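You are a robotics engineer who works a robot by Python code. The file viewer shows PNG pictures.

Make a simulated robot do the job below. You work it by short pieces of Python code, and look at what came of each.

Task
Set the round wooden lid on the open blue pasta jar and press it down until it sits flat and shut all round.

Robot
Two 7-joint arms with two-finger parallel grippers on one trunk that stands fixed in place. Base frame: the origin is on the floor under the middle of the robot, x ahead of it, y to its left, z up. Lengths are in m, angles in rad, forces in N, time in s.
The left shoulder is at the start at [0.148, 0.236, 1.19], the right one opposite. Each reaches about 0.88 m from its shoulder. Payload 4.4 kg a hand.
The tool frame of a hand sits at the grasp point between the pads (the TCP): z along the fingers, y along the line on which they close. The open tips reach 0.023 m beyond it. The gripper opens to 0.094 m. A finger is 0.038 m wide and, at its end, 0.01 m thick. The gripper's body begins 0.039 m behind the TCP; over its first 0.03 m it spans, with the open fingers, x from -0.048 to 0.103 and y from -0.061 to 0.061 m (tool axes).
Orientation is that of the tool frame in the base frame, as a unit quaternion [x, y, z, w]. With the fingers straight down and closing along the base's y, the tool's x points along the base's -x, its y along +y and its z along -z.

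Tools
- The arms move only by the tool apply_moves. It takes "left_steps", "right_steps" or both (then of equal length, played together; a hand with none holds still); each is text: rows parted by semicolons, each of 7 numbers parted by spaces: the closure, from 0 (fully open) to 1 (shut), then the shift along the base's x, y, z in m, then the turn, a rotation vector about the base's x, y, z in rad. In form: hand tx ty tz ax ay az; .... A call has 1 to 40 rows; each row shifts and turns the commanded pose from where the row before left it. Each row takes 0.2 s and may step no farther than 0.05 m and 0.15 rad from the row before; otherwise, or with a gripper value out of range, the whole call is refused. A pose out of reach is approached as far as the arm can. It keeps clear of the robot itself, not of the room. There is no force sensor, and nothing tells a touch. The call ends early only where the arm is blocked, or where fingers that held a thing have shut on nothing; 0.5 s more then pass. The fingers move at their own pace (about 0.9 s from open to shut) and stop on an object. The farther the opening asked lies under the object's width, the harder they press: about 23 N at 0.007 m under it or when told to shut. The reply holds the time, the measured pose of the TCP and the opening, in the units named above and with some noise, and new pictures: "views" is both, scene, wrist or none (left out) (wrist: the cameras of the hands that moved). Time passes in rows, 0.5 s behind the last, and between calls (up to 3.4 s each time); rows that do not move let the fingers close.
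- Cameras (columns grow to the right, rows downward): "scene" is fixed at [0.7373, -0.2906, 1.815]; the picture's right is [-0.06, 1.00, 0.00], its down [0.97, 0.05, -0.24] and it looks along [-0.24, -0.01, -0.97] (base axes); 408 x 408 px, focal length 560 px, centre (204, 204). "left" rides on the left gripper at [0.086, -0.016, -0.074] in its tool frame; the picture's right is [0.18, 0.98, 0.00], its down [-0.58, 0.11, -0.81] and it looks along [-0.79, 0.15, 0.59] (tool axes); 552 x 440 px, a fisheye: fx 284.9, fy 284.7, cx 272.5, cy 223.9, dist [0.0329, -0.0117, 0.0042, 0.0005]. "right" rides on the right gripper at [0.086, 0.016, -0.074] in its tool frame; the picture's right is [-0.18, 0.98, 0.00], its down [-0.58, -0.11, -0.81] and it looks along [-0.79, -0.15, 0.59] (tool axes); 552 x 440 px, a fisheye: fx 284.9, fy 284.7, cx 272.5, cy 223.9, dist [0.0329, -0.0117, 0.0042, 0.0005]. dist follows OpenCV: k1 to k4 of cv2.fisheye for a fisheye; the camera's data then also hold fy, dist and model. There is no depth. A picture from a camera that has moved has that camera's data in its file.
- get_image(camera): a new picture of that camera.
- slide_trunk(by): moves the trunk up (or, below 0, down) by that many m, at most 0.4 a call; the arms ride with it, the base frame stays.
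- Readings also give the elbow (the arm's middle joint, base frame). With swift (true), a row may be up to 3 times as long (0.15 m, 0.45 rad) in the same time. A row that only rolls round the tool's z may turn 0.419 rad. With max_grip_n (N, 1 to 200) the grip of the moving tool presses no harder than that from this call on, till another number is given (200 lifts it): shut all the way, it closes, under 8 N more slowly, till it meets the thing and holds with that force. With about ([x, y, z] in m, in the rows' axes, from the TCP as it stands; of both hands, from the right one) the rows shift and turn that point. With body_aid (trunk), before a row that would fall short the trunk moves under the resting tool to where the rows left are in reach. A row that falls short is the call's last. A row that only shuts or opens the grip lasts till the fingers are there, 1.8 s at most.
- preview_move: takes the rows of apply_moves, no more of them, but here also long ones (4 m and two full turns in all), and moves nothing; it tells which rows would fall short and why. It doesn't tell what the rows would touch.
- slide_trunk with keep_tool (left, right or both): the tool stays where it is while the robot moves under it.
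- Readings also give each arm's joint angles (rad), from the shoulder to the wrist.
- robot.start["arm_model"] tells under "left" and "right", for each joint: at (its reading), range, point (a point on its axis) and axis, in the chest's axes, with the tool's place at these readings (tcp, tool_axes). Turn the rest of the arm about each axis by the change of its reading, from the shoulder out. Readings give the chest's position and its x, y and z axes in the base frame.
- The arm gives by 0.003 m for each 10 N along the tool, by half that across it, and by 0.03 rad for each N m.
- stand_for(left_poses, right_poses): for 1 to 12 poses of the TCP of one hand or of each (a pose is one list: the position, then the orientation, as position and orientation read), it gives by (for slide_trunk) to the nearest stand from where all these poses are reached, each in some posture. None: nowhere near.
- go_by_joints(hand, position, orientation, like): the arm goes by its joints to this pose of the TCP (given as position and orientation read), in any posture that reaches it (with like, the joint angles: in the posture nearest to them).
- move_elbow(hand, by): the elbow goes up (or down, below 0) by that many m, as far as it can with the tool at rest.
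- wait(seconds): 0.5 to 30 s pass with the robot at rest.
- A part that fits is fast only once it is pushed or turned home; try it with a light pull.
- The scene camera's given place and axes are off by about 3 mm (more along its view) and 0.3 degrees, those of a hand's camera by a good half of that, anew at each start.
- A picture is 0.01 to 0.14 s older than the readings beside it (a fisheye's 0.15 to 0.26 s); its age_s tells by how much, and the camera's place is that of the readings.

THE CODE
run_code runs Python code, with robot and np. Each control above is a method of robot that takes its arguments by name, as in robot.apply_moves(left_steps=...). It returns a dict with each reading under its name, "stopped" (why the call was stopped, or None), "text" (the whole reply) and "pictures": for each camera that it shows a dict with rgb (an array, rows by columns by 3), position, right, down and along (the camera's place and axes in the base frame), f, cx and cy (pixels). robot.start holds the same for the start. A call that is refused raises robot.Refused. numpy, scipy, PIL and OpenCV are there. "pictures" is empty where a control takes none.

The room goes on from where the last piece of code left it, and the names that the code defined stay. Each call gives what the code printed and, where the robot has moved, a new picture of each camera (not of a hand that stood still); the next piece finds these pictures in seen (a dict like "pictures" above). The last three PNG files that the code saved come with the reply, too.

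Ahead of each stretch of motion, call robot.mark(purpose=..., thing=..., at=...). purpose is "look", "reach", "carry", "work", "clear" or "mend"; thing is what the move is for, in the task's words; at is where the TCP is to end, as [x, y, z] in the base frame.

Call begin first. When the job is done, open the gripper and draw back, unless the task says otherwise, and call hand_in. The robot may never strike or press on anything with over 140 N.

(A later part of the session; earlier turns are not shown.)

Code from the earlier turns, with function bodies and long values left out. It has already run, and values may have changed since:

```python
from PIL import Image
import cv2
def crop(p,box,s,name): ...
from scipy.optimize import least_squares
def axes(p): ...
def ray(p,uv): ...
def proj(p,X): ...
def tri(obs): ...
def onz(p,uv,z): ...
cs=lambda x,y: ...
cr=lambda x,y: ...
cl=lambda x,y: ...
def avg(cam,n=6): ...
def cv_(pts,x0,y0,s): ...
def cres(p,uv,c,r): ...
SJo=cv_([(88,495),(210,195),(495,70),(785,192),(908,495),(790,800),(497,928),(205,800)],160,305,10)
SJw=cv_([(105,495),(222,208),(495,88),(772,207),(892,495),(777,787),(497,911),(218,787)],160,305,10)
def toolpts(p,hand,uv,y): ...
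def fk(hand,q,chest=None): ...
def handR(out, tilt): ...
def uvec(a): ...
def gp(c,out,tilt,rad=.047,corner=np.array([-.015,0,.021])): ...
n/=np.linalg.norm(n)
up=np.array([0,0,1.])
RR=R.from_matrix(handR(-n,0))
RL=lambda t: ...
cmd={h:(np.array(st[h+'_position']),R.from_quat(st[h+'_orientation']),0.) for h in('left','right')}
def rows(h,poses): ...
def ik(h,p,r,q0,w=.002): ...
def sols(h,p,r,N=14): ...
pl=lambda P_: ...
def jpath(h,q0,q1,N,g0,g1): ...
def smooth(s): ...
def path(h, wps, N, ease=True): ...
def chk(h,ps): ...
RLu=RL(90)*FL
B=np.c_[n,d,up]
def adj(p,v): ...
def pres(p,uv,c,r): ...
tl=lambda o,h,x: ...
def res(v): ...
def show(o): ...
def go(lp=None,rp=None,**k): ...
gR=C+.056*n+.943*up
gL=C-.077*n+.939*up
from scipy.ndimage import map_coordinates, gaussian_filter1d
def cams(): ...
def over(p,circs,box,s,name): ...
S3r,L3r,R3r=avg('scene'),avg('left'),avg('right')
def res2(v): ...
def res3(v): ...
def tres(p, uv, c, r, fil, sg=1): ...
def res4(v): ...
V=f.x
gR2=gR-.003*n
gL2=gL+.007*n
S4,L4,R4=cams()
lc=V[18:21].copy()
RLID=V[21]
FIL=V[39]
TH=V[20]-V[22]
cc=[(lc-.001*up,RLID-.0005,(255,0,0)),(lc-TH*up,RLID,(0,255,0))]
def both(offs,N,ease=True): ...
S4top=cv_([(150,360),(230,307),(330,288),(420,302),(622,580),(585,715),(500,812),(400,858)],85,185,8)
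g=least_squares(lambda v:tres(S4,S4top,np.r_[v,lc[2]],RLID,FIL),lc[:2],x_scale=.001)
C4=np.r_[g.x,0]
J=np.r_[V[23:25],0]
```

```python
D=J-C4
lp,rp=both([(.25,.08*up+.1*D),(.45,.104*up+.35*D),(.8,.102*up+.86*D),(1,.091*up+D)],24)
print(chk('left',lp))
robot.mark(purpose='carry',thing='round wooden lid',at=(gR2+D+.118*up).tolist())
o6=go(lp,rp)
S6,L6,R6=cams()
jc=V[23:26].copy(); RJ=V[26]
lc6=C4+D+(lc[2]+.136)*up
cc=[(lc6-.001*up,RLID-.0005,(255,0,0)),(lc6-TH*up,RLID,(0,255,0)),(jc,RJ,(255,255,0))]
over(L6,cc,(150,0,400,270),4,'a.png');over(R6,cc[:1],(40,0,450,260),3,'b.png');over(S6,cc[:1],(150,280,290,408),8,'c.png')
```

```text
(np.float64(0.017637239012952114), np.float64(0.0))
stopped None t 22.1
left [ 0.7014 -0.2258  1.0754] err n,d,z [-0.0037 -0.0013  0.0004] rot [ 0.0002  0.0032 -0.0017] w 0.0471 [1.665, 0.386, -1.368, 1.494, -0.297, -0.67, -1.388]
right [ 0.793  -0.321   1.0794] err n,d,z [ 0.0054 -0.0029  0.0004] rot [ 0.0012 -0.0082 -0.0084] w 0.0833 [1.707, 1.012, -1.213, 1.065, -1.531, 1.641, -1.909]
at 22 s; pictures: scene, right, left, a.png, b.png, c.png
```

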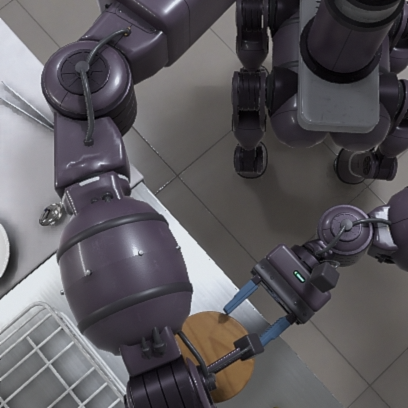

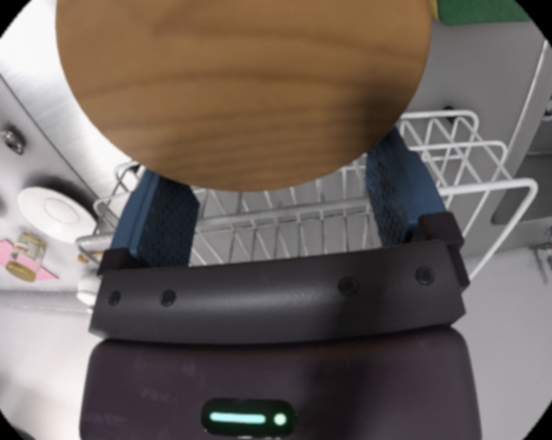

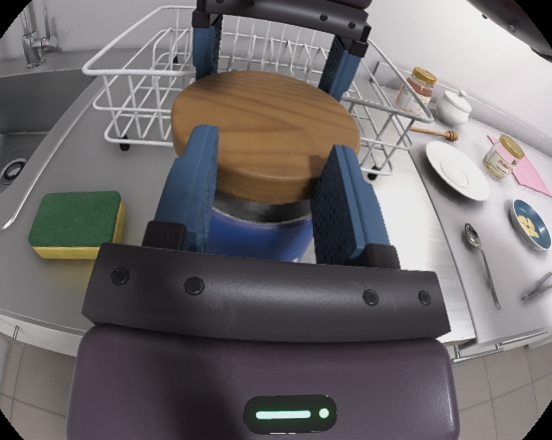

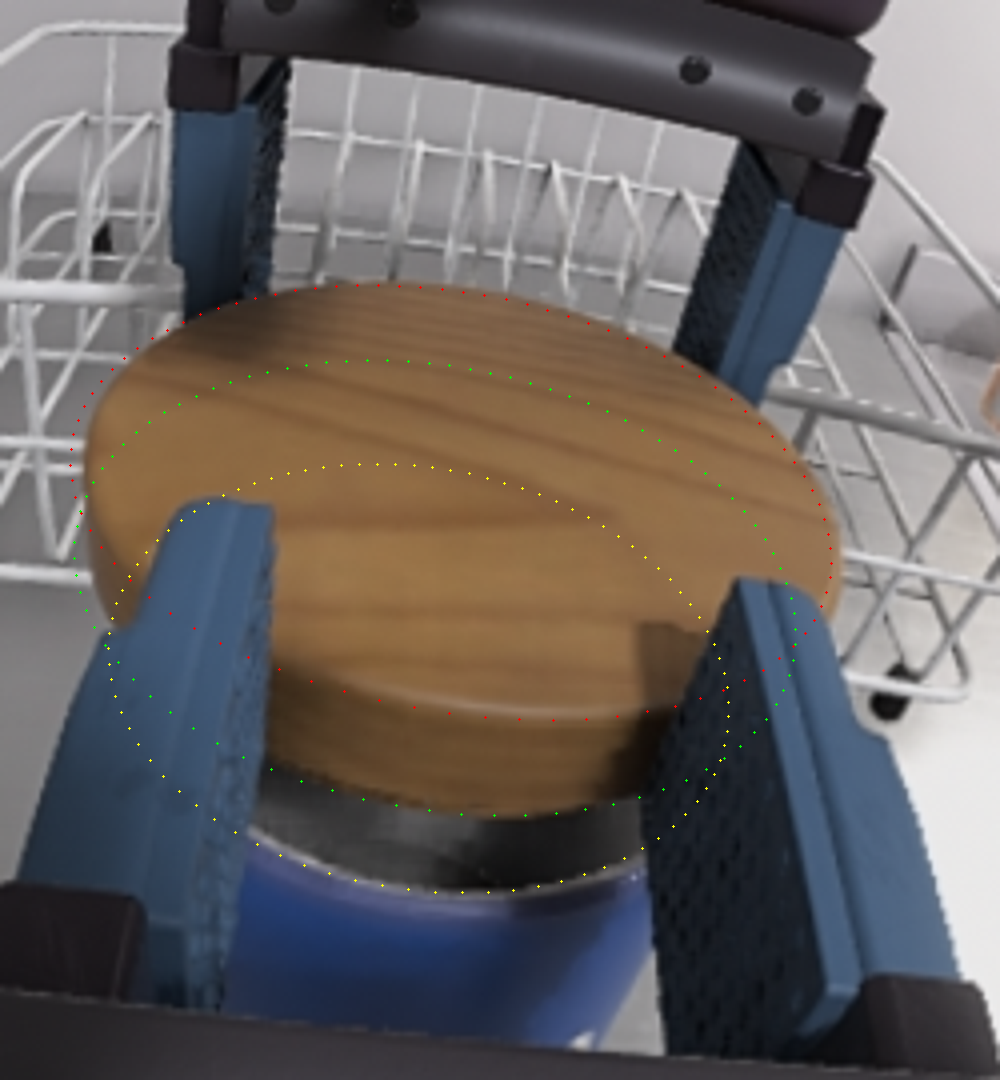

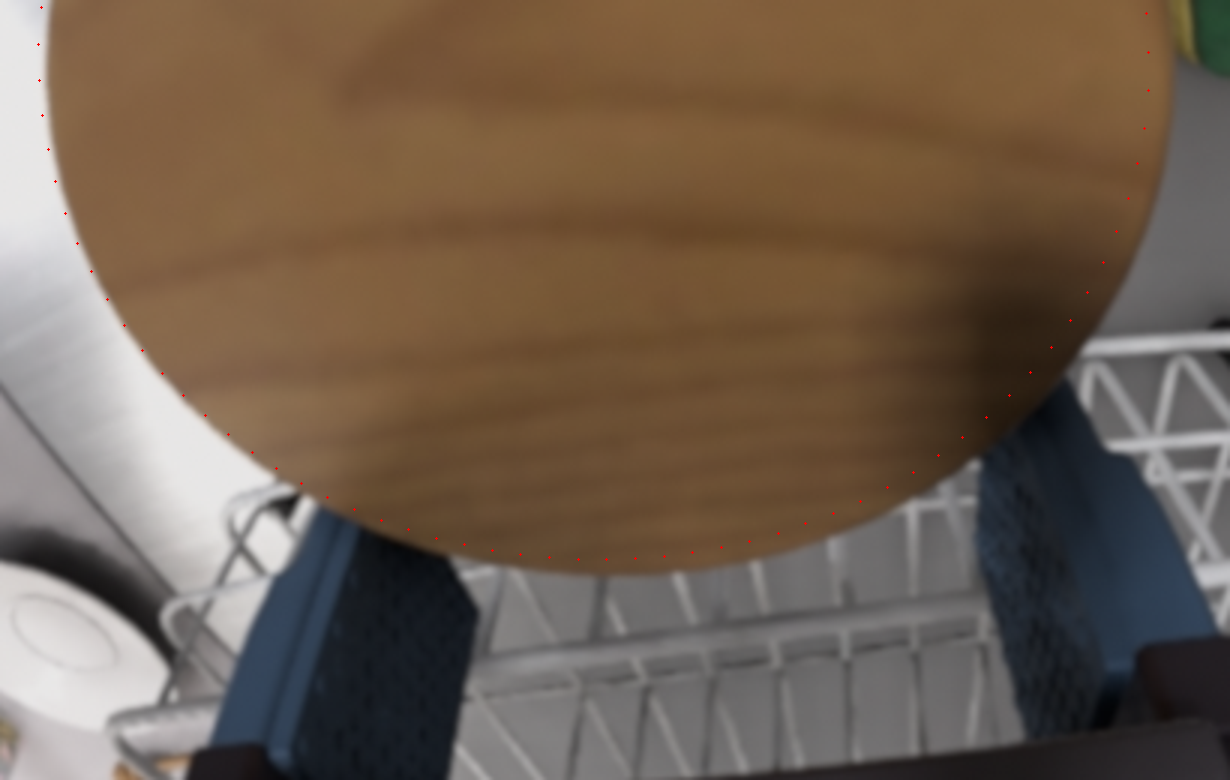

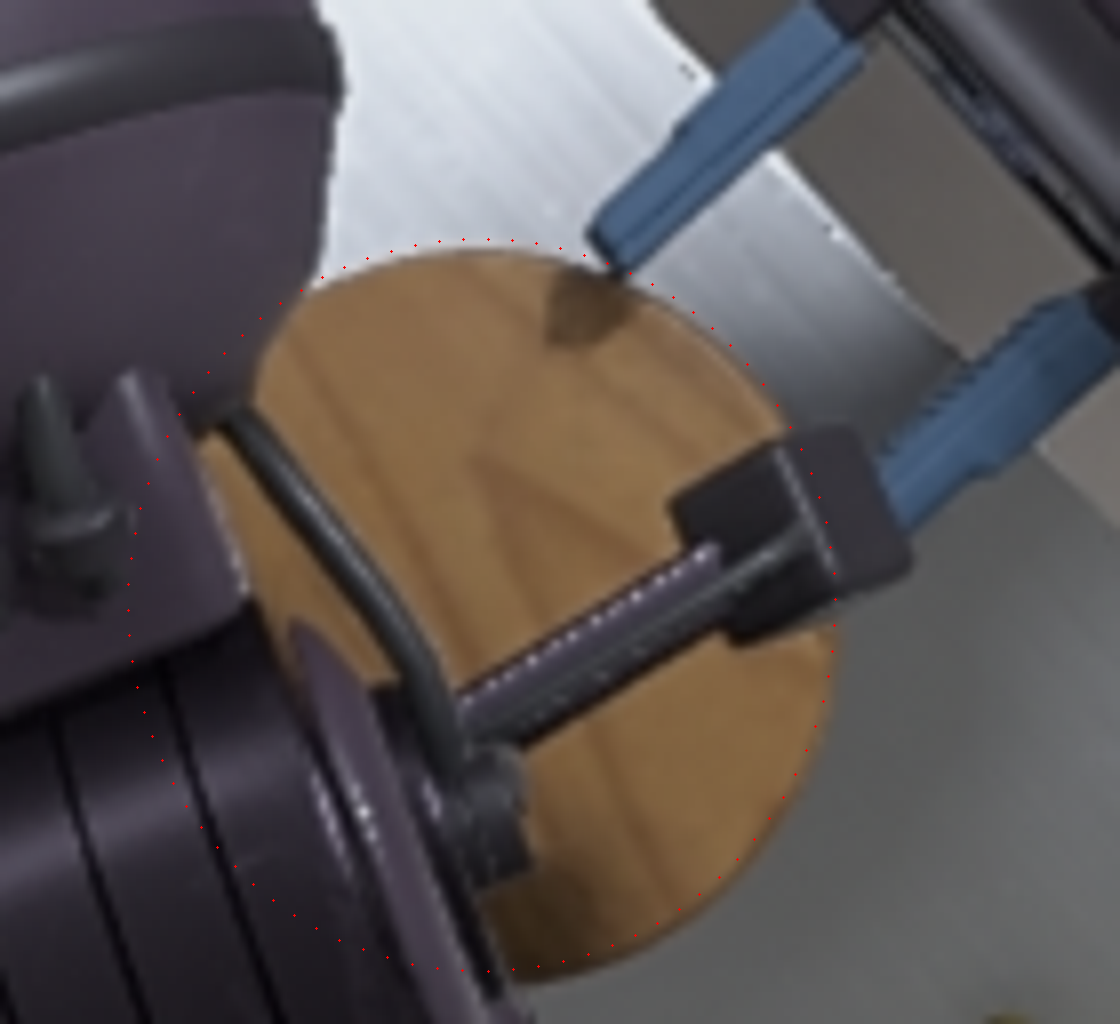

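```python
S6top=cv_([(320,287),(400,258),(490,248),(570,259),(680,310),(740,362),(780,418),(836,640),(824,735),(785,820),(720,895),(630,955),(540,981)],150,280,8)
g=least_squares(lambda v:tres(S6,S6top,np.r_[v,lc6[2]],RLID,FIL),lc6[:2],x_scale=.001); print(g.x,g.fun)
g2=least_squares(lambda v:np.r_[cres(S6,SJw,np.r_[v[:2],jc[2]],v[2]),cres(S6,SJo,np.r_[v[:2],jc[2]],v[3])],[.75,-.28,.053,.055]); print(g2.x)
Js=np.r_[g2.x[:2],0]; corr=Js-np.r_[g.x,0]; print(corr,corr@B)
assert np.linalg.norm(corr)<.004
robot.mark(purpose='carry',thing='round wooden lid',at=(cmd['right'][0]+corr-.019*up).tolist())
o7=go(*both([(.4,corr-.008*up),(1,corr-.019*up)],6))
S7,L7,R7=cams()
lc7=Js+(lc6[2]-.019)*up
cc=[(lc7-.001*up,RLID-.0005,(255,0,0)),(lc7-TH*up,RLID,(0,255,0)),(jc,RJ,(255,255,0))]
over(L7,cc,(150,0,400,270),4,'a.png');over(S7,cc[:1],(150,280,290,408),8,'c.png')
```

```text
[ 0.7535 -0.2771] [ 0.4115  0.2047  0.1755  0.1615  0.0427  0.0008 -0.3121 -0.4199  0.298
  0.377   0.1799  0.2464  0.0914]
[ 0.7516 -0.2778  0.0534  0.0558]
[-0.0019 -0.0007  0.    ] [-0.0008 -0.0018  0.    ]
stopped None t 23.7
left [ 0.6995 -0.2253  1.0561] err n,d,z [-0.0045 -0.0005  0.0001] rot [ 0.0015  0.0037 -0.003 ] w 0.0472 [1.628, 0.372, -1.37, 1.482, -0.346, -0.667, -1.374]
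right [ 0.7913 -0.3208  1.0596] err n,d,z [ 0.0049 -0.0021 -0.0004] rot [ 0.0031 -0.0074 -0.0111] w 0.0833 [1.679, 1.014, -1.215, 1.084, -1.536, 1.613, -1.901]
at 24 s; pictures: scene, right, left, a.png, c.png
```

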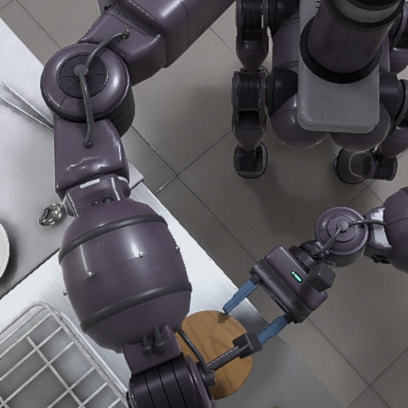

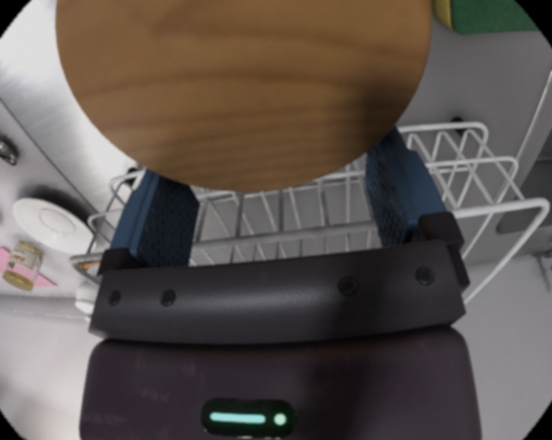

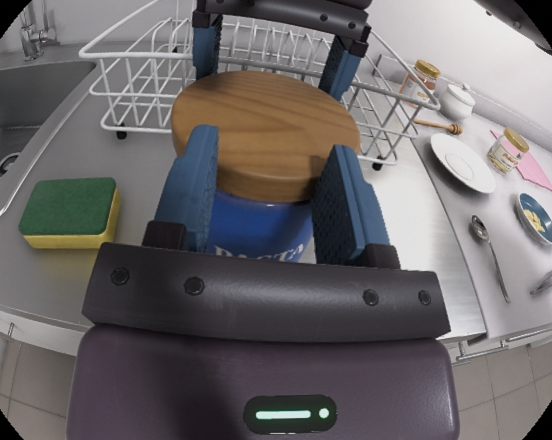

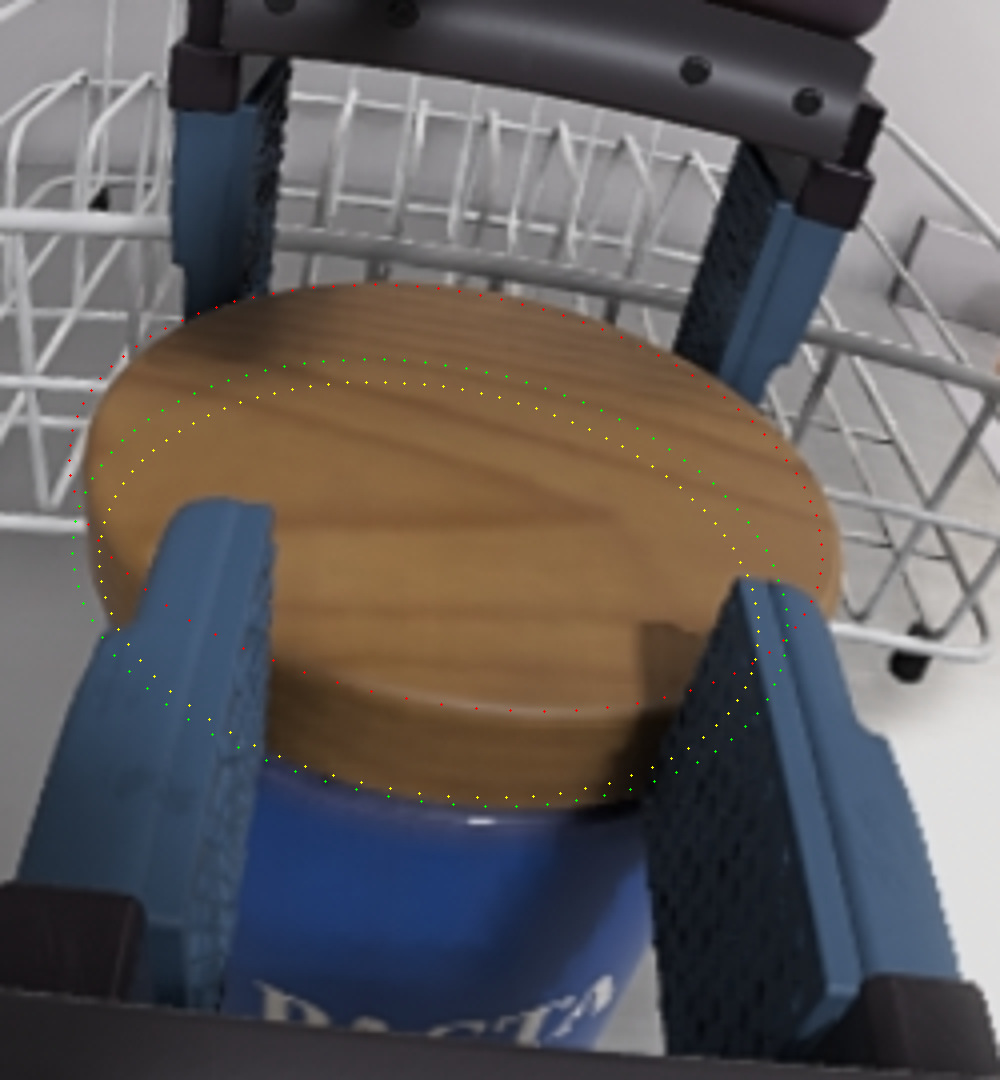

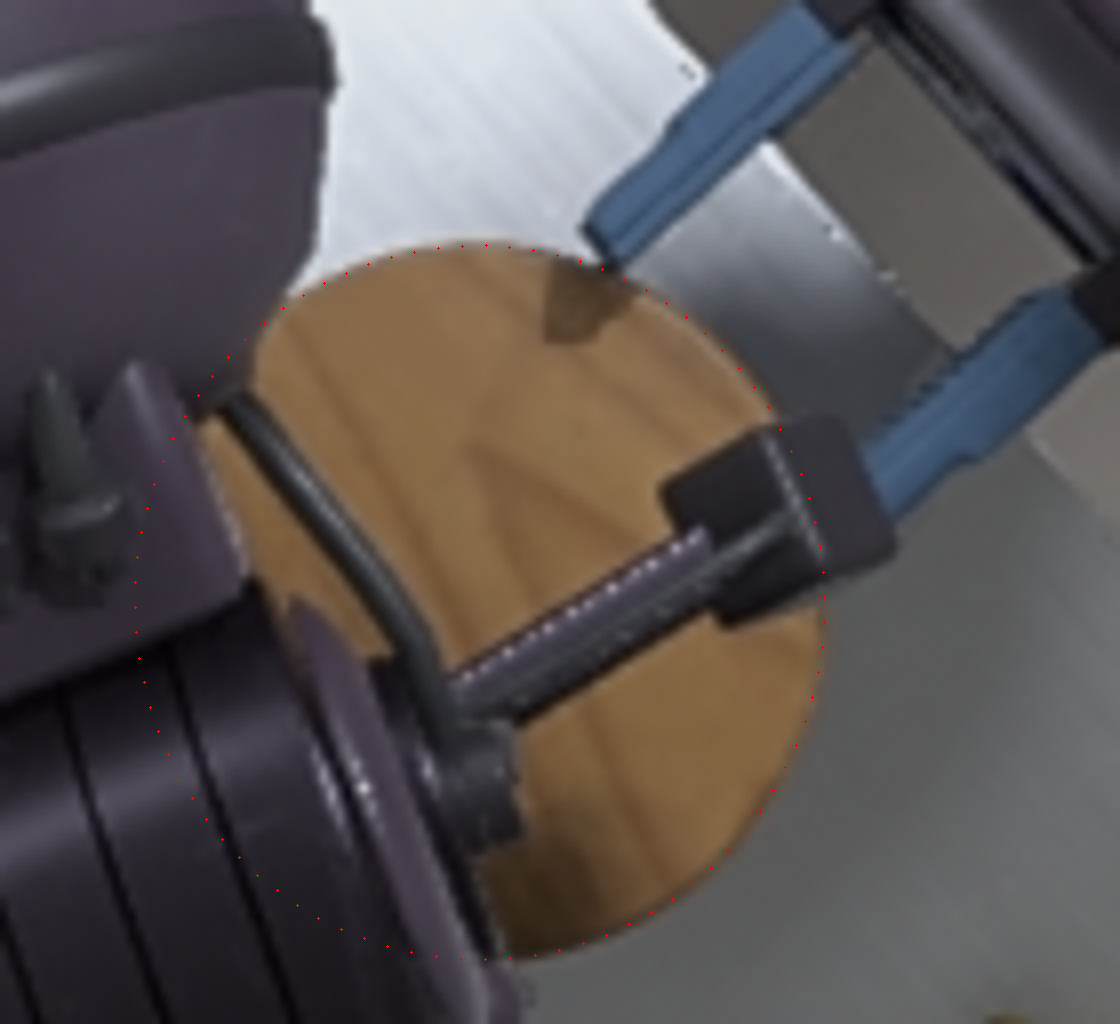

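```python
robot.mark(purpose='carry',thing='round wooden lid',at=(cmd['right'][0]-.0045*up).tolist())
o8=go(*both([(1,-.0045*up)],3))
S8,L8,R8=cams()
print(L8['position']-L7['position'],R8['position']-R7['position'])
def side(ps,box,s,name):
    ims=[np.array(Image.fromarray(p['rgb']).crop(box).resize(((box[2]-box[0])*s,(box[3]-box[1])*s),Image.BICUBIC)) for p in ps]
    Image.fromarray(np.hstack(ims)).save(name)
side([L7,L8],(200,160,325,270),6,'a.png')
```

```text
stopped None t 24.6
left [ 0.6993 -0.2259  1.0525] err n,d,z [-0.0042 -0.001   0.001 ] rot [ 0.0002  0.0032 -0.0017] w 0.0472 [1.621, 0.368, -1.37, 1.478, -0.353, -0.663, -1.37]
right [ 0.7915 -0.3201  1.0566] err n,d,z [ 0.0046 -0.0015  0.0011] rot [ 0.0012 -0.0082 -0.0111] w 0.0833 [1.674, 1.014, -1.216, 1.087, -1.539, 1.606, -1.899]
[ 0.0009  0.0001 -0.0031] [ 0.     -0.     -0.0043]
at 25 s; pictures: scene, right, left, a.png
```

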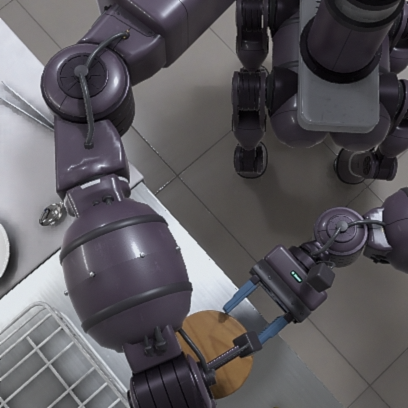

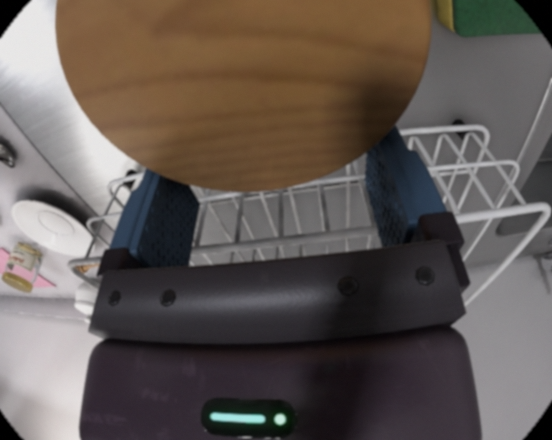

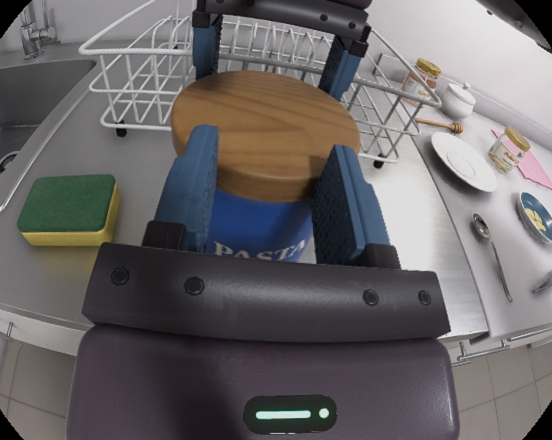

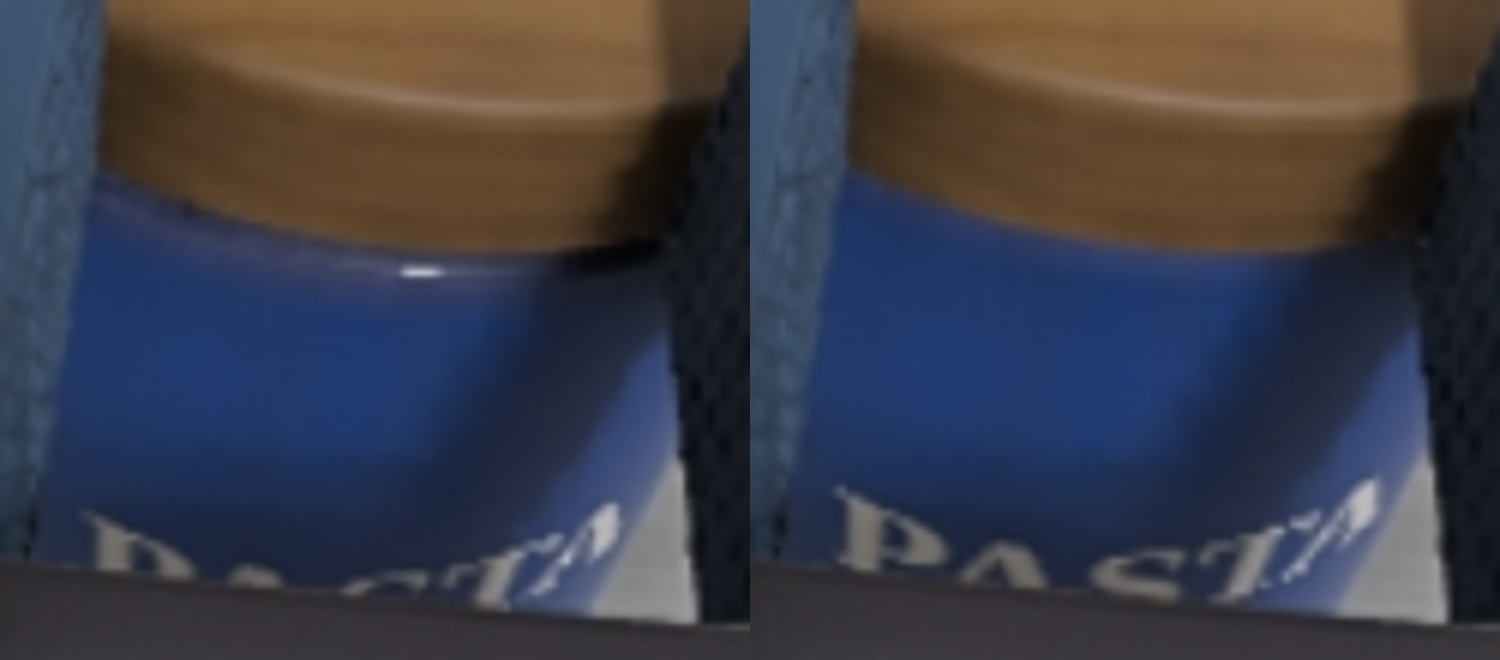

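```python
pl0,pr0=cmd['left'][0].copy(),cmd['right'][0].copy()
lp=[(pl0-a*n+b*up,RLu,.5) for a,b in((0,0),(.0015,.0003),(.003,.0006),(.0046,.001),(.009,.001),(.016,.001),(.022,.001),(.025,.001))]
rp=[(pr0+a*n+b*up,RR,g) for a,b,g in((0,0,.155),(.0015,.0003,.12),(.003,.0006,.08),(.0046,.001,0),(.006,.002,0),(.007,.008,0),(.006,.018,0),(.003,.028,0))]
robot.mark(purpose='clear',thing='round wooden lid',at=rp[-1][0].tolist())
o9=go(lp,rp)
top=Js+1.078*up
robot.mark(purpose='reach',thing='round wooden lid',at=top.tolist())
o9=go(None,path('right',[(.35,Js+.036*n+1.092*up,RR,.35),(.75,Js+.005*n+1.088*up,RR,.8),(1,top,RR,.8)],7))
S9,L9,R9=cams()
over(L9,[(Js+1.049*up,RLID-.0005,(255,0,0)),(Js+1.0324*up,RLID,(0,255,0))],(150,0,400,270),4,'a.png')
```

```text
stopped None t 26.7
left [ 0.6859 -0.2098  1.0524] err n,d,z [-0.0001  0.0007 -0.0001] rot [0.0008 0.0019 0.0015] w 0.0461 [1.606, 0.415, -1.372, 1.567, -0.351, -0.707, -1.384]
right [ 0.7911 -0.3166  1.0826] err n,d,z [-0.0012  0.0007 -0.0009] rot [-0.0029 -0.0034  0.0023] w 0.094 [1.712, 1.014, -1.21, 1.072, -1.527, 1.651, -1.913]
stopped None t 28.6
left [ 0.6868 -0.2105  1.0534] err n,d,z [0.001  0.0009 0.0009] rot [ 0.0013  0.0005 -0.0017] w 0.0461 [1.606, 0.414, -1.372, 1.566, -0.351, -0.707, -1.384]
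right [ 0.7517 -0.2783  1.0787] err n,d,z [ 0.0004 -0.0003  0.0007] rot [0.     0.     0.0023] w 0.019 [1.684, 1.068, -1.192, 1.316, -1.51, 1.639, -1.728]
at 29 s; pictures: scene, right, left, a.png
```

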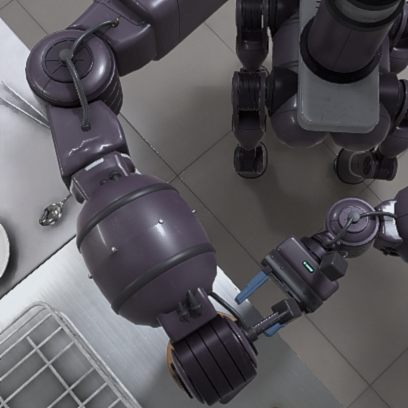

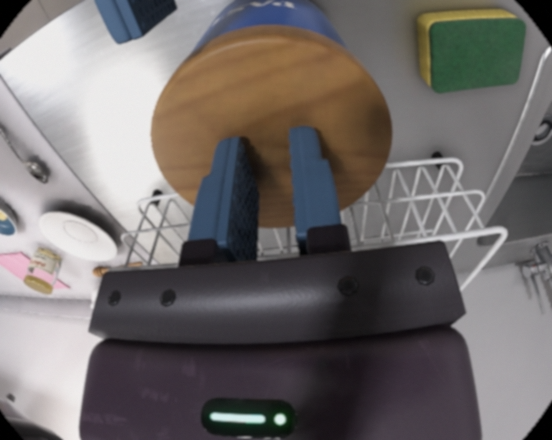

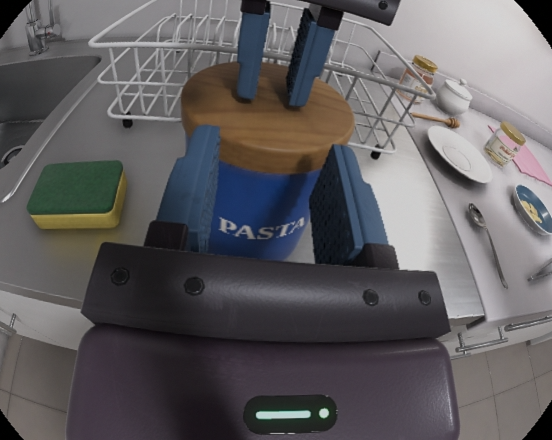

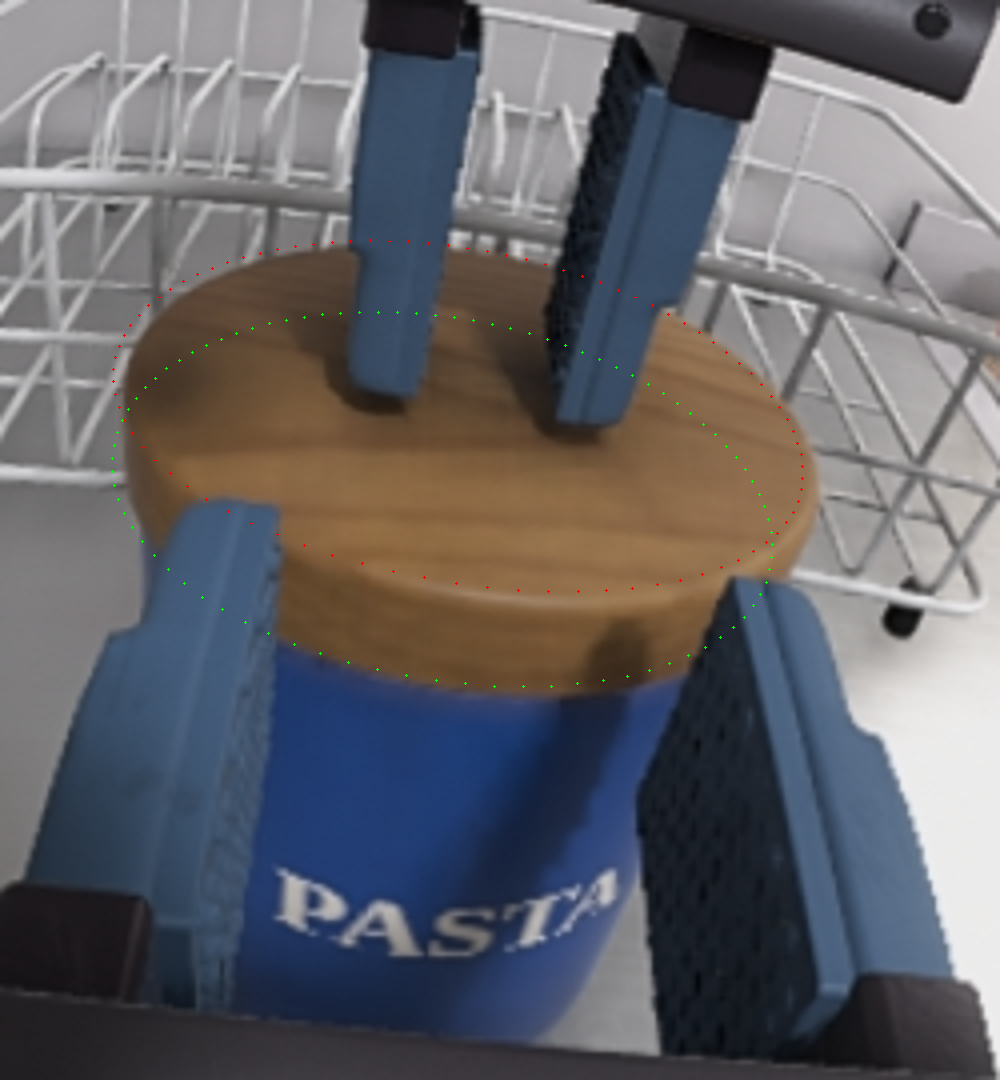

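```python
robot.mark(purpose='work',thing='round wooden lid',at=(Js+1.07*up).tolist())
o10=go(None,[(Js+z*up,RR,.8) for z in(1.074,1.071,1.068,1.065,1.062,1.059,1.057,1.057)])
S10,L10,R10=cams()
side([L9,L10],(170,50,365,260),4,'a.png')
def shift(a,b,box):
    A=cv2.cvtColor(a['rgb'],cv2.COLOR_RGB2GRAY).astype(np.float32)[box[1]:box[3],box[0]:box[2]]; Bq=cv2.cvtColor(b['rgb'],cv2.COLOR_RGB2GRAY).astype(np.float32)[box[1]:box[3],box[0]:box[2]]
    W=np.eye(2,3,dtype=np.float32); c,W=cv2.findTransformECC(A,Bq,W,cv2.MOTION_TRANSLATION,(3,100,1e-5),None,3); return W[:,2].round(2),round(c,2)
def edge(p,x0,x1,y0,y1):
    a=p['rgb'][y0:y1,x0:x1].astype(float); s=(a[...,0]-a[...,2])/a.sum(2); s=(s-s[-3:].mean(0))/(s[:3].mean(0)-s[-3:].mean(0)); return y0+s.clip(0,1).sum(0).mean()
print('text',shift(L9,L10,(218,212,305,245)),'lid edge',edge(L9,250,295,160,185),edge(L10,250,295,160,185))
```

```text
stopped None t 30.3
left [ 0.6853 -0.21    1.051 ] err n,d,z [-0.0004  0.0001 -0.0015] rot [-0.0005  0.0013  0.0002] w 0.0461 [1.599, 0.412, -1.374, 1.56, -0.356, -0.703, -1.381]
right [ 0.7514 -0.2777  1.0726] err n,d,z [-0.0002 -0.0001  0.0156] rot [ 0.0026 -0.0011  0.0023] w 0.0192 [1.682, 1.066, -1.216, 1.309, -1.503, 1.616, -1.735]
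text (array([-0.87, -1.96], dtype=float32), 0.99) lid edge 174.35411638683837 173.33195311253195
at 30 s; pictures: scene, right, left, a.png
```

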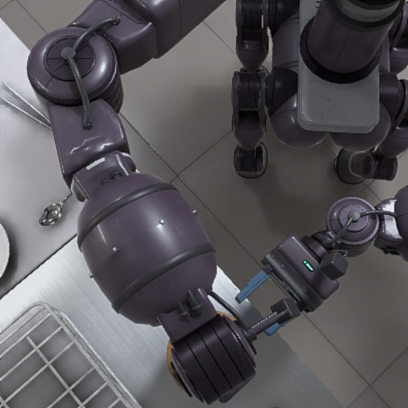

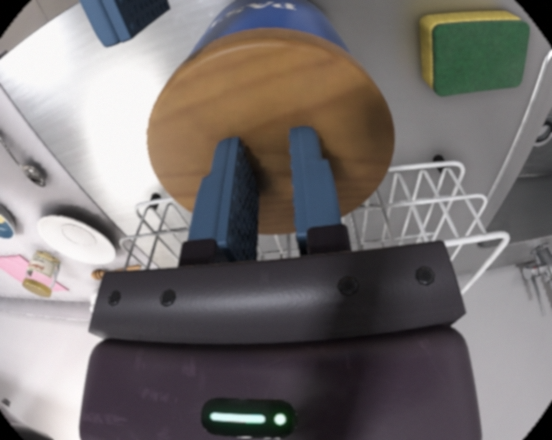

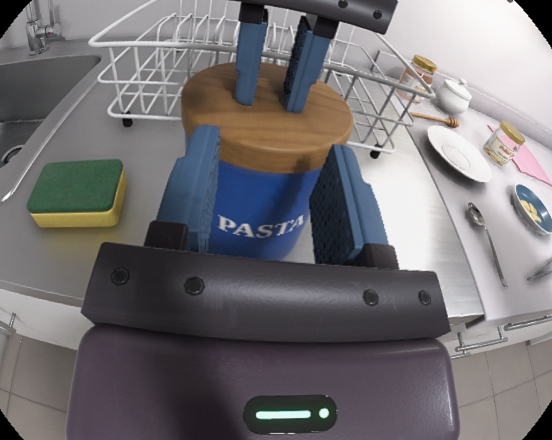

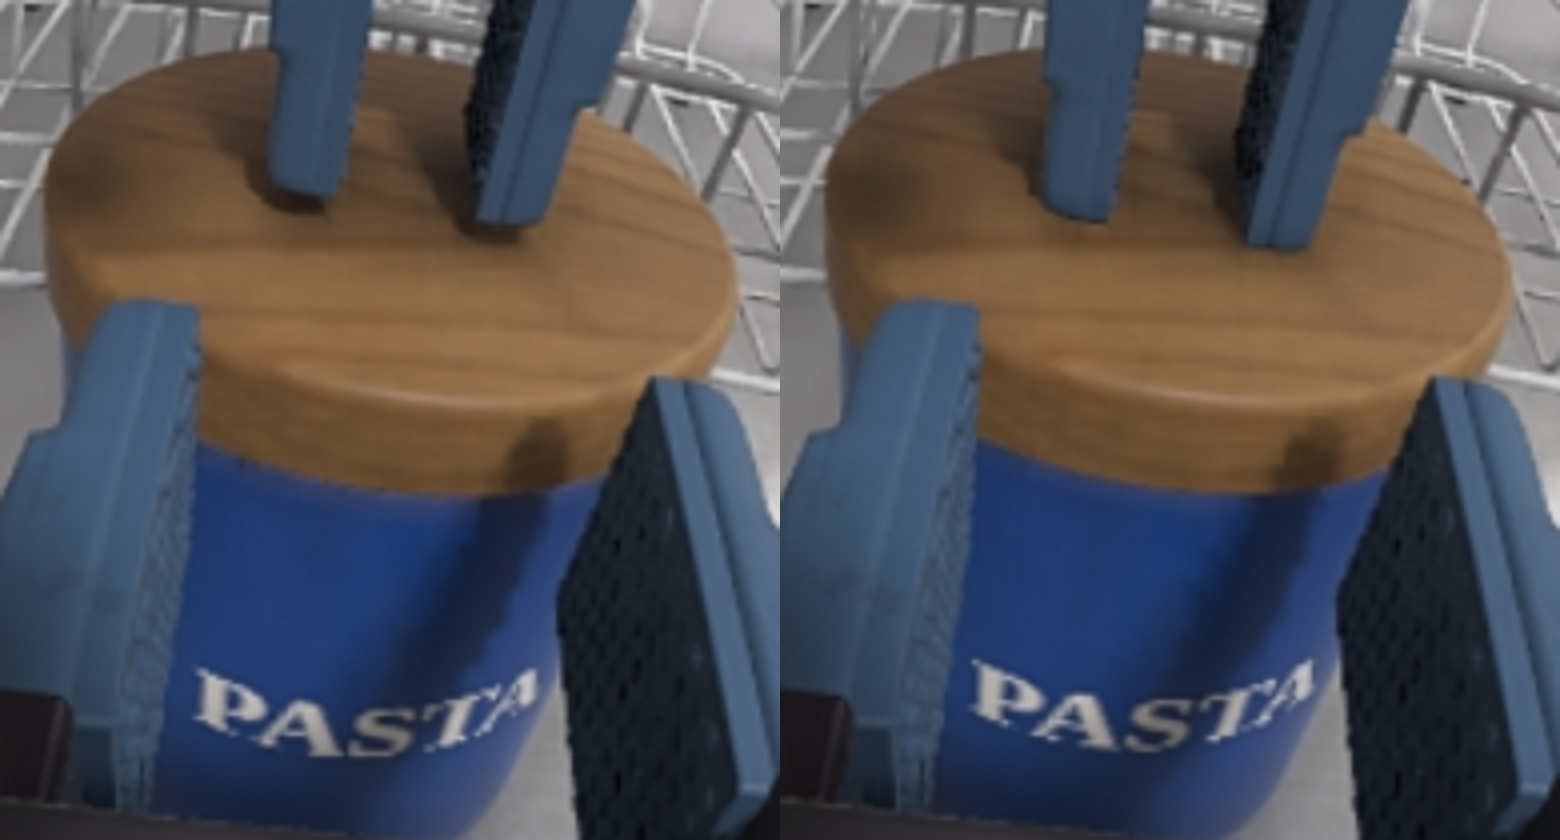

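```python
pl1,pr1=pl0+.001*up,pr0+.001*up
rp=path('right',[(.25,Js+1.081*up,RR,.8),(.5,Js+.03*n+1.091*up,RR,.2),(.6,Js+.046*n+1.09*up,RR,0),(.75,pr1+.007*n+.025*up,RR,0),(1,pr1+.0055*n,RR,0)],14)
lp=path('left',[(.4,cmd['left'][0],RLu,.5),(1,pl1-.0055*n,RLu,.5)],14)
for a,g in((.0046,.08),(.004,.12),(.003,.155),(.0015,.18),(.0005,.18)):
    lp.append((pl1-a*n,RLu,.5)); rp.append((pr1+a*n,RR,g))
robot.mark(purpose='reach',thing='round wooden lid',at=rp[-1][0].tolist())
o11=go(lp,rp)
S11,L11,R11=cams()
side([L8,L11],(200,160,325,270),6,'a.png')
```

```text
stopped None t 35.2
left [ 0.6994 -0.2245  1.0523] err n,d,z [-0.0047  0.     -0.0002] rot [ 0.0015  0.0037 -0.0004] w 0.0463 [1.62, 0.37, -1.367, 1.48, -0.351, -0.665, -1.375]
right [ 0.7919 -0.3199  1.0569] err n,d,z [ 0.0042 -0.0011  0.0004] rot [-0.0035 -0.0123 -0.0021] w 0.0823 [1.679, 1.009, -1.227, 1.079, -1.538, 1.604, -1.908]
at 35 s; pictures: scene, right, left, a.png
```

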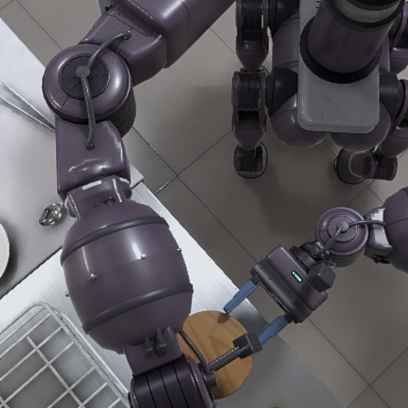

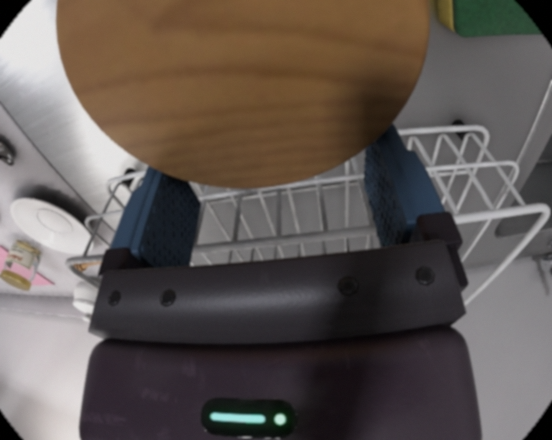

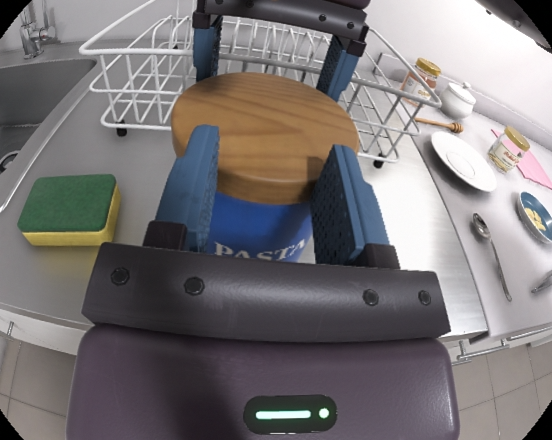

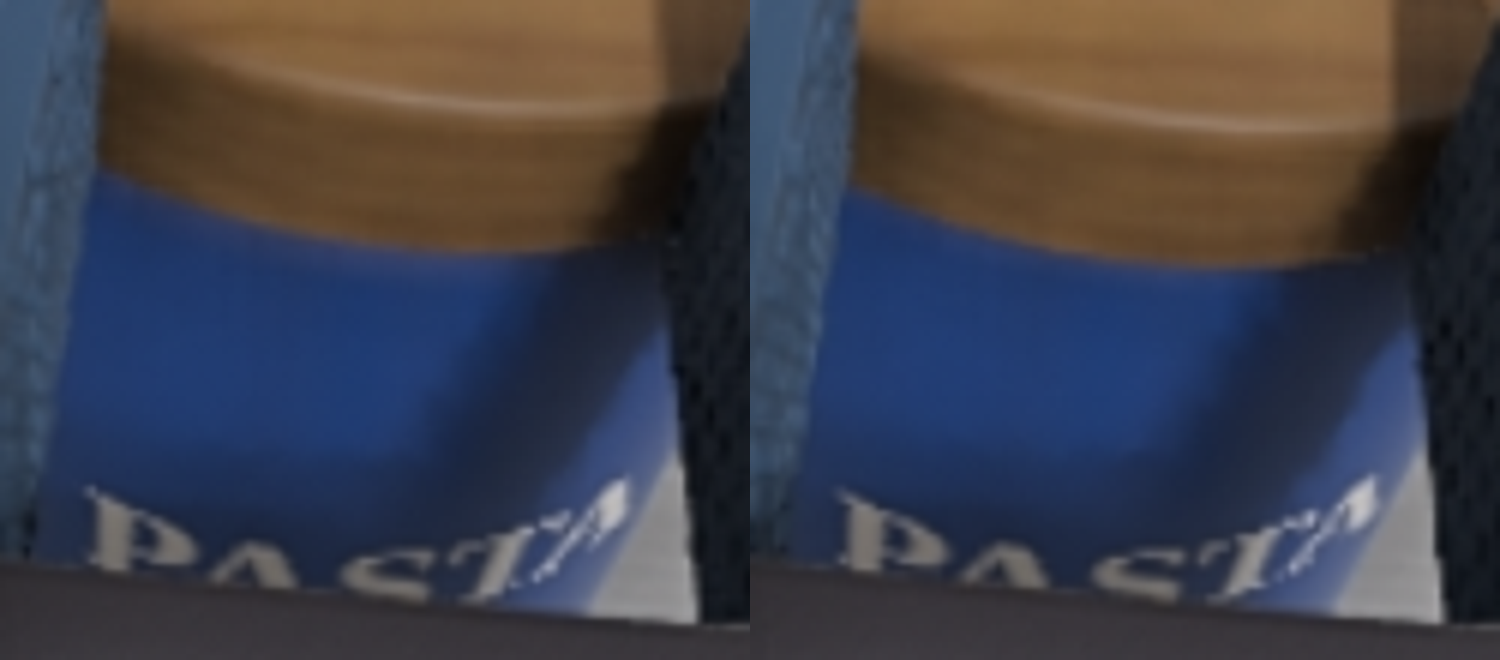

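```python
robot.mark(purpose='work',thing='round wooden lid',at=(cmd['right'][0]+.004*up).tolist())
o12=go(*both([(1,.004*up)],3))
S12,L12,R12=cams()
side([L11,L12],(200,160,325,270),6,'a.png')
print('text',shift(L11,L12,(212,238,232,253)),shift(L11,L12,(285,237,307,256)),'lid edge',edge(L11,250,295,192,215),edge(L12,250,295,192,215),'sponge',shift(L11,L12,(15,168,125,235)),'rack',shift(L11,L12,(80,20,170,100)),'right cam rack',shift(R11,R12,(470,120,545,230)))
```

```text
stopped None t 36.3
left [ 0.6997 -0.2255  1.0564] err n,d,z [-0.0038 -0.0005 -0.0001] rot [ 0.0015  0.0037 -0.003 ] w 0.0466 [1.627, 0.375, -1.367, 1.484, -0.34, -0.665, -1.381]
right [ 0.7921 -0.3209  1.0608] err n,d,z [ 0.0051 -0.0016  0.0003] rot [-0.0035 -0.0123 -0.0066] w 0.0823 [1.684, 1.011, -1.225, 1.079, -1.538, 1.611, -1.906]
text (array([-0.05,  2.63], dtype=float32), 1.0) (array([-0.85,  2.28], dtype=float32), 0.96) lid edge 204.22725134510583 205.10680393812348 sponge (array([0.5, 2.2], dtype=float32), 0.96) rack (array([-0.5 ,  2.26], dtype=float32), 0.97) right cam rack (array([-0.29, -3.14], dtype=float32), 0.97)
at 36 s; pictures: scene, right, left, a.png
```

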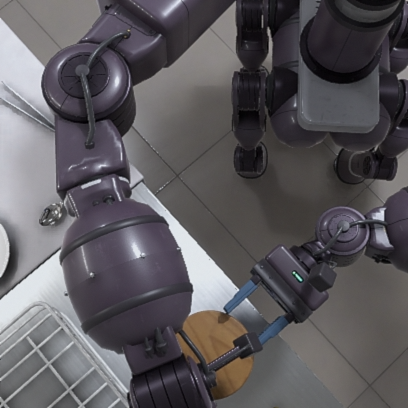

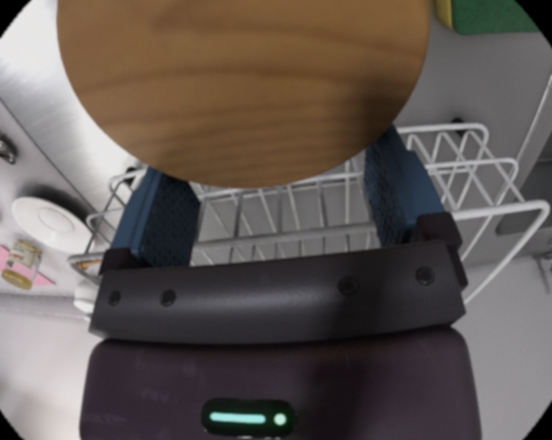

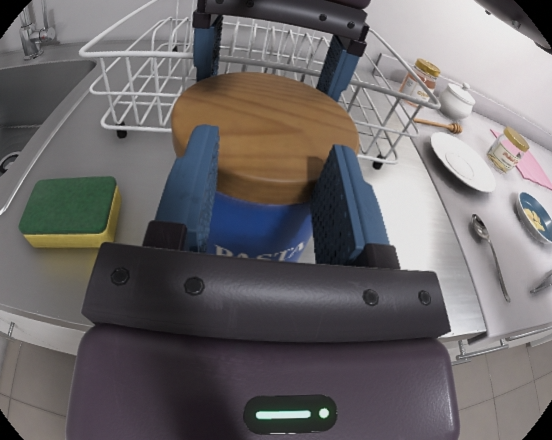

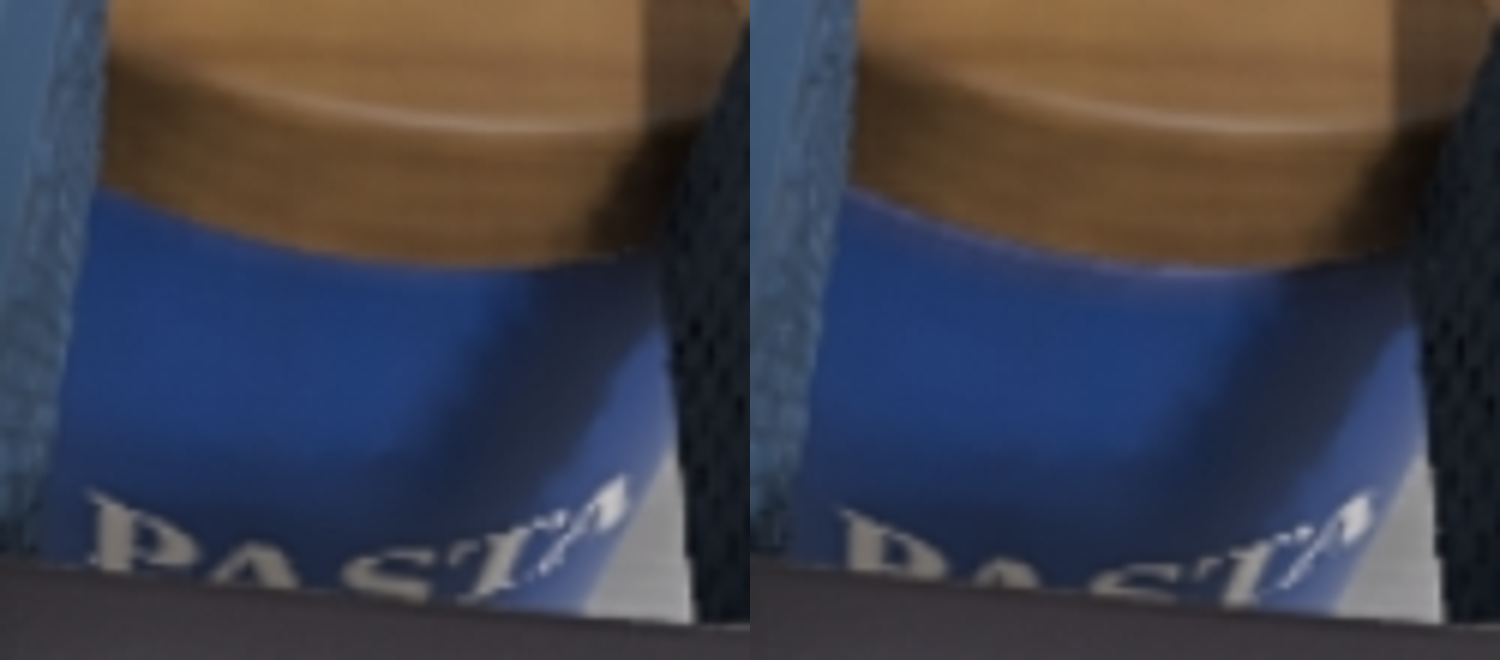

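```python
def rad_edges(p,c0,angs,r0,r1):
    a=p['rgb'].astype(float); s=(a[...,0]-a[...,2]); out=[]
    for t in np.radians(angs):
        rr=np.arange(r0,r1,.1); u=np.array([np.cos(t),np.sin(t)]); q=c0+rr[:,None]*u
        v=map_coordinates(s,[q[:,1]-.5,q[:,0]-.5],order=1); v=(v-v[-8:].mean())/(v[:8].mean()-v[-8:].mean())
        out.append(c0+u*(r0+.1*v.clip(0,1).sum()))
    return np.array(out)
angs=np.r_[-115:-80:4,-56:-34:4,6:80:4]
for nm,p,z in(('6',S6,1.0718),('7',S7,1.0528),('8',S8,1.049),('11',S11,1.048),('12',S12,1.052)):
    c0=proj(p,Js+z*up)[0]; e=rad_edges(p,c0,angs,39,50)
    g=least_squares(lambda v:cres(p,e,np.r_[v[:2],z],v[2]),np.r_[Js[:2],.057],x_scale=.001); print(nm,(np.r_[g.x[:2],0]-Js)@B,g.x[2],g.fun.std())
print('S8->11',shift(S8,S11,(190,306,222,345)),shift(S8,S11,(218,365,258,403)),'11->12',shift(S11,S12,(190,306,222,345)),shift(S11,S12,(218,365,258,403)))
for nm,a,b in(('7-8',L7,L8),('8-11',L8,L11),('11-12',L11,L12),('9-10',L9,L10)):
    print(nm,'sponge',shift(a,b,(15,158,130,240)),'rack',shift(a,b,(80,20,170,100)),'plate',shift(a,b,(420,115,500,200)),'tap',shift(a,b,(25,15,70,60)),'far edge',shift(a,b,(262,60,286,82)),'near',shift(a,b,(230,165 if nm=='9-10' else 195,300,182 if nm=='9-10' else 212)))
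side([R9,R10],(140,0,405,130),3,'a.png')
side([L6,L7,L12],(205,185,320,245),5,'b.png')
crop(L3r,(205,155,325,205),10,'c.png')
```

```text
6 [0.0005 0.0018 0.    ] 0.056656803664579834 0.00030538262321764094
7 [-0.0003  0.0001  0.    ] 0.05696465705238457 0.00014876394889503638
8 [-0.0009  0.      0.    ] 0.05692380032254748 0.0001327392803441703
11 [-0.001   0.0006  0.    ] 0.05685438642002419 0.00014553934559219855
12 [-0.0011  0.0005  0.    ] 0.056941449052163896 0.00015508381347818643
S8->11 (array([0.8 , 0.36], dtype=float32), 0.98) (array([0.24, 0.71], dtype=float32), 0.96) 11->12 (array([-0.18, -0.13], dtype=float32), 0.99) (array([-0.57,  0.4 ], dtype=float32), 0.93)
7-8 sponge (array([-0.86, -3.12], dtype=float32), 0.99) rack (array([ 0.55, -3.23], dtype=float32), 0.95) plate (array([ 1.3, -1.4], dtype=float32), 0.98) tap (array([ 0.22, -1.5 ], dtype=float32), 0.9) far edge (array([ 0.83, -3.13], dtype=float32), 0.61) near (array([ 1.38, -0.14], dtype=float32), 0.78)
8-11 sponge (array([ 0.69, -0.04], dtype=float32), 1.0) rack (array([ 0.17, -0.12], dtype=float32), 0.98) plate (array([-0.16, -0.41], dtype=float32), 0.99) tap (array([-0.08, -0.47], dtype=float32), 0.92) far edge (array([0.07, 0.34], dtype=float32), 0.89) near (array([-1.26,  1.86], dtype=float32), 0.97)
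11-12 sponge (array([0.53, 2.16], dtype=float32), 0.99) rack (array([-0.5 ,  2.26], dtype=float32), 0.97) plate (array([-1.01,  0.84], dtype=float32), 1.0) tap (array([-0.31,  1.07], dtype=float32), 0.97) far edge (array([-0.71,  2.38], dtype=float32), 0.76) near (array([-0.44,  1.52], dtype=float32), 0.9)
9-10 sponge (array([-0.04, -1.46], dtype=float32), 0.96) rack (array([ 0.01, -0.66], dtype=float32), 0.99) plate (array([-0.53, -0.53], dtype=float32), 1.0) tap (array([ 0.18, -0.28], dtype=float32), 0.94) far edge (array([-0.64,  0.38], dtype=float32), 0.97) near (array([-1.08, -1.04], dtype=float32), 0.98)
at 36 s; pictures: a.png, b.png, c.png
```

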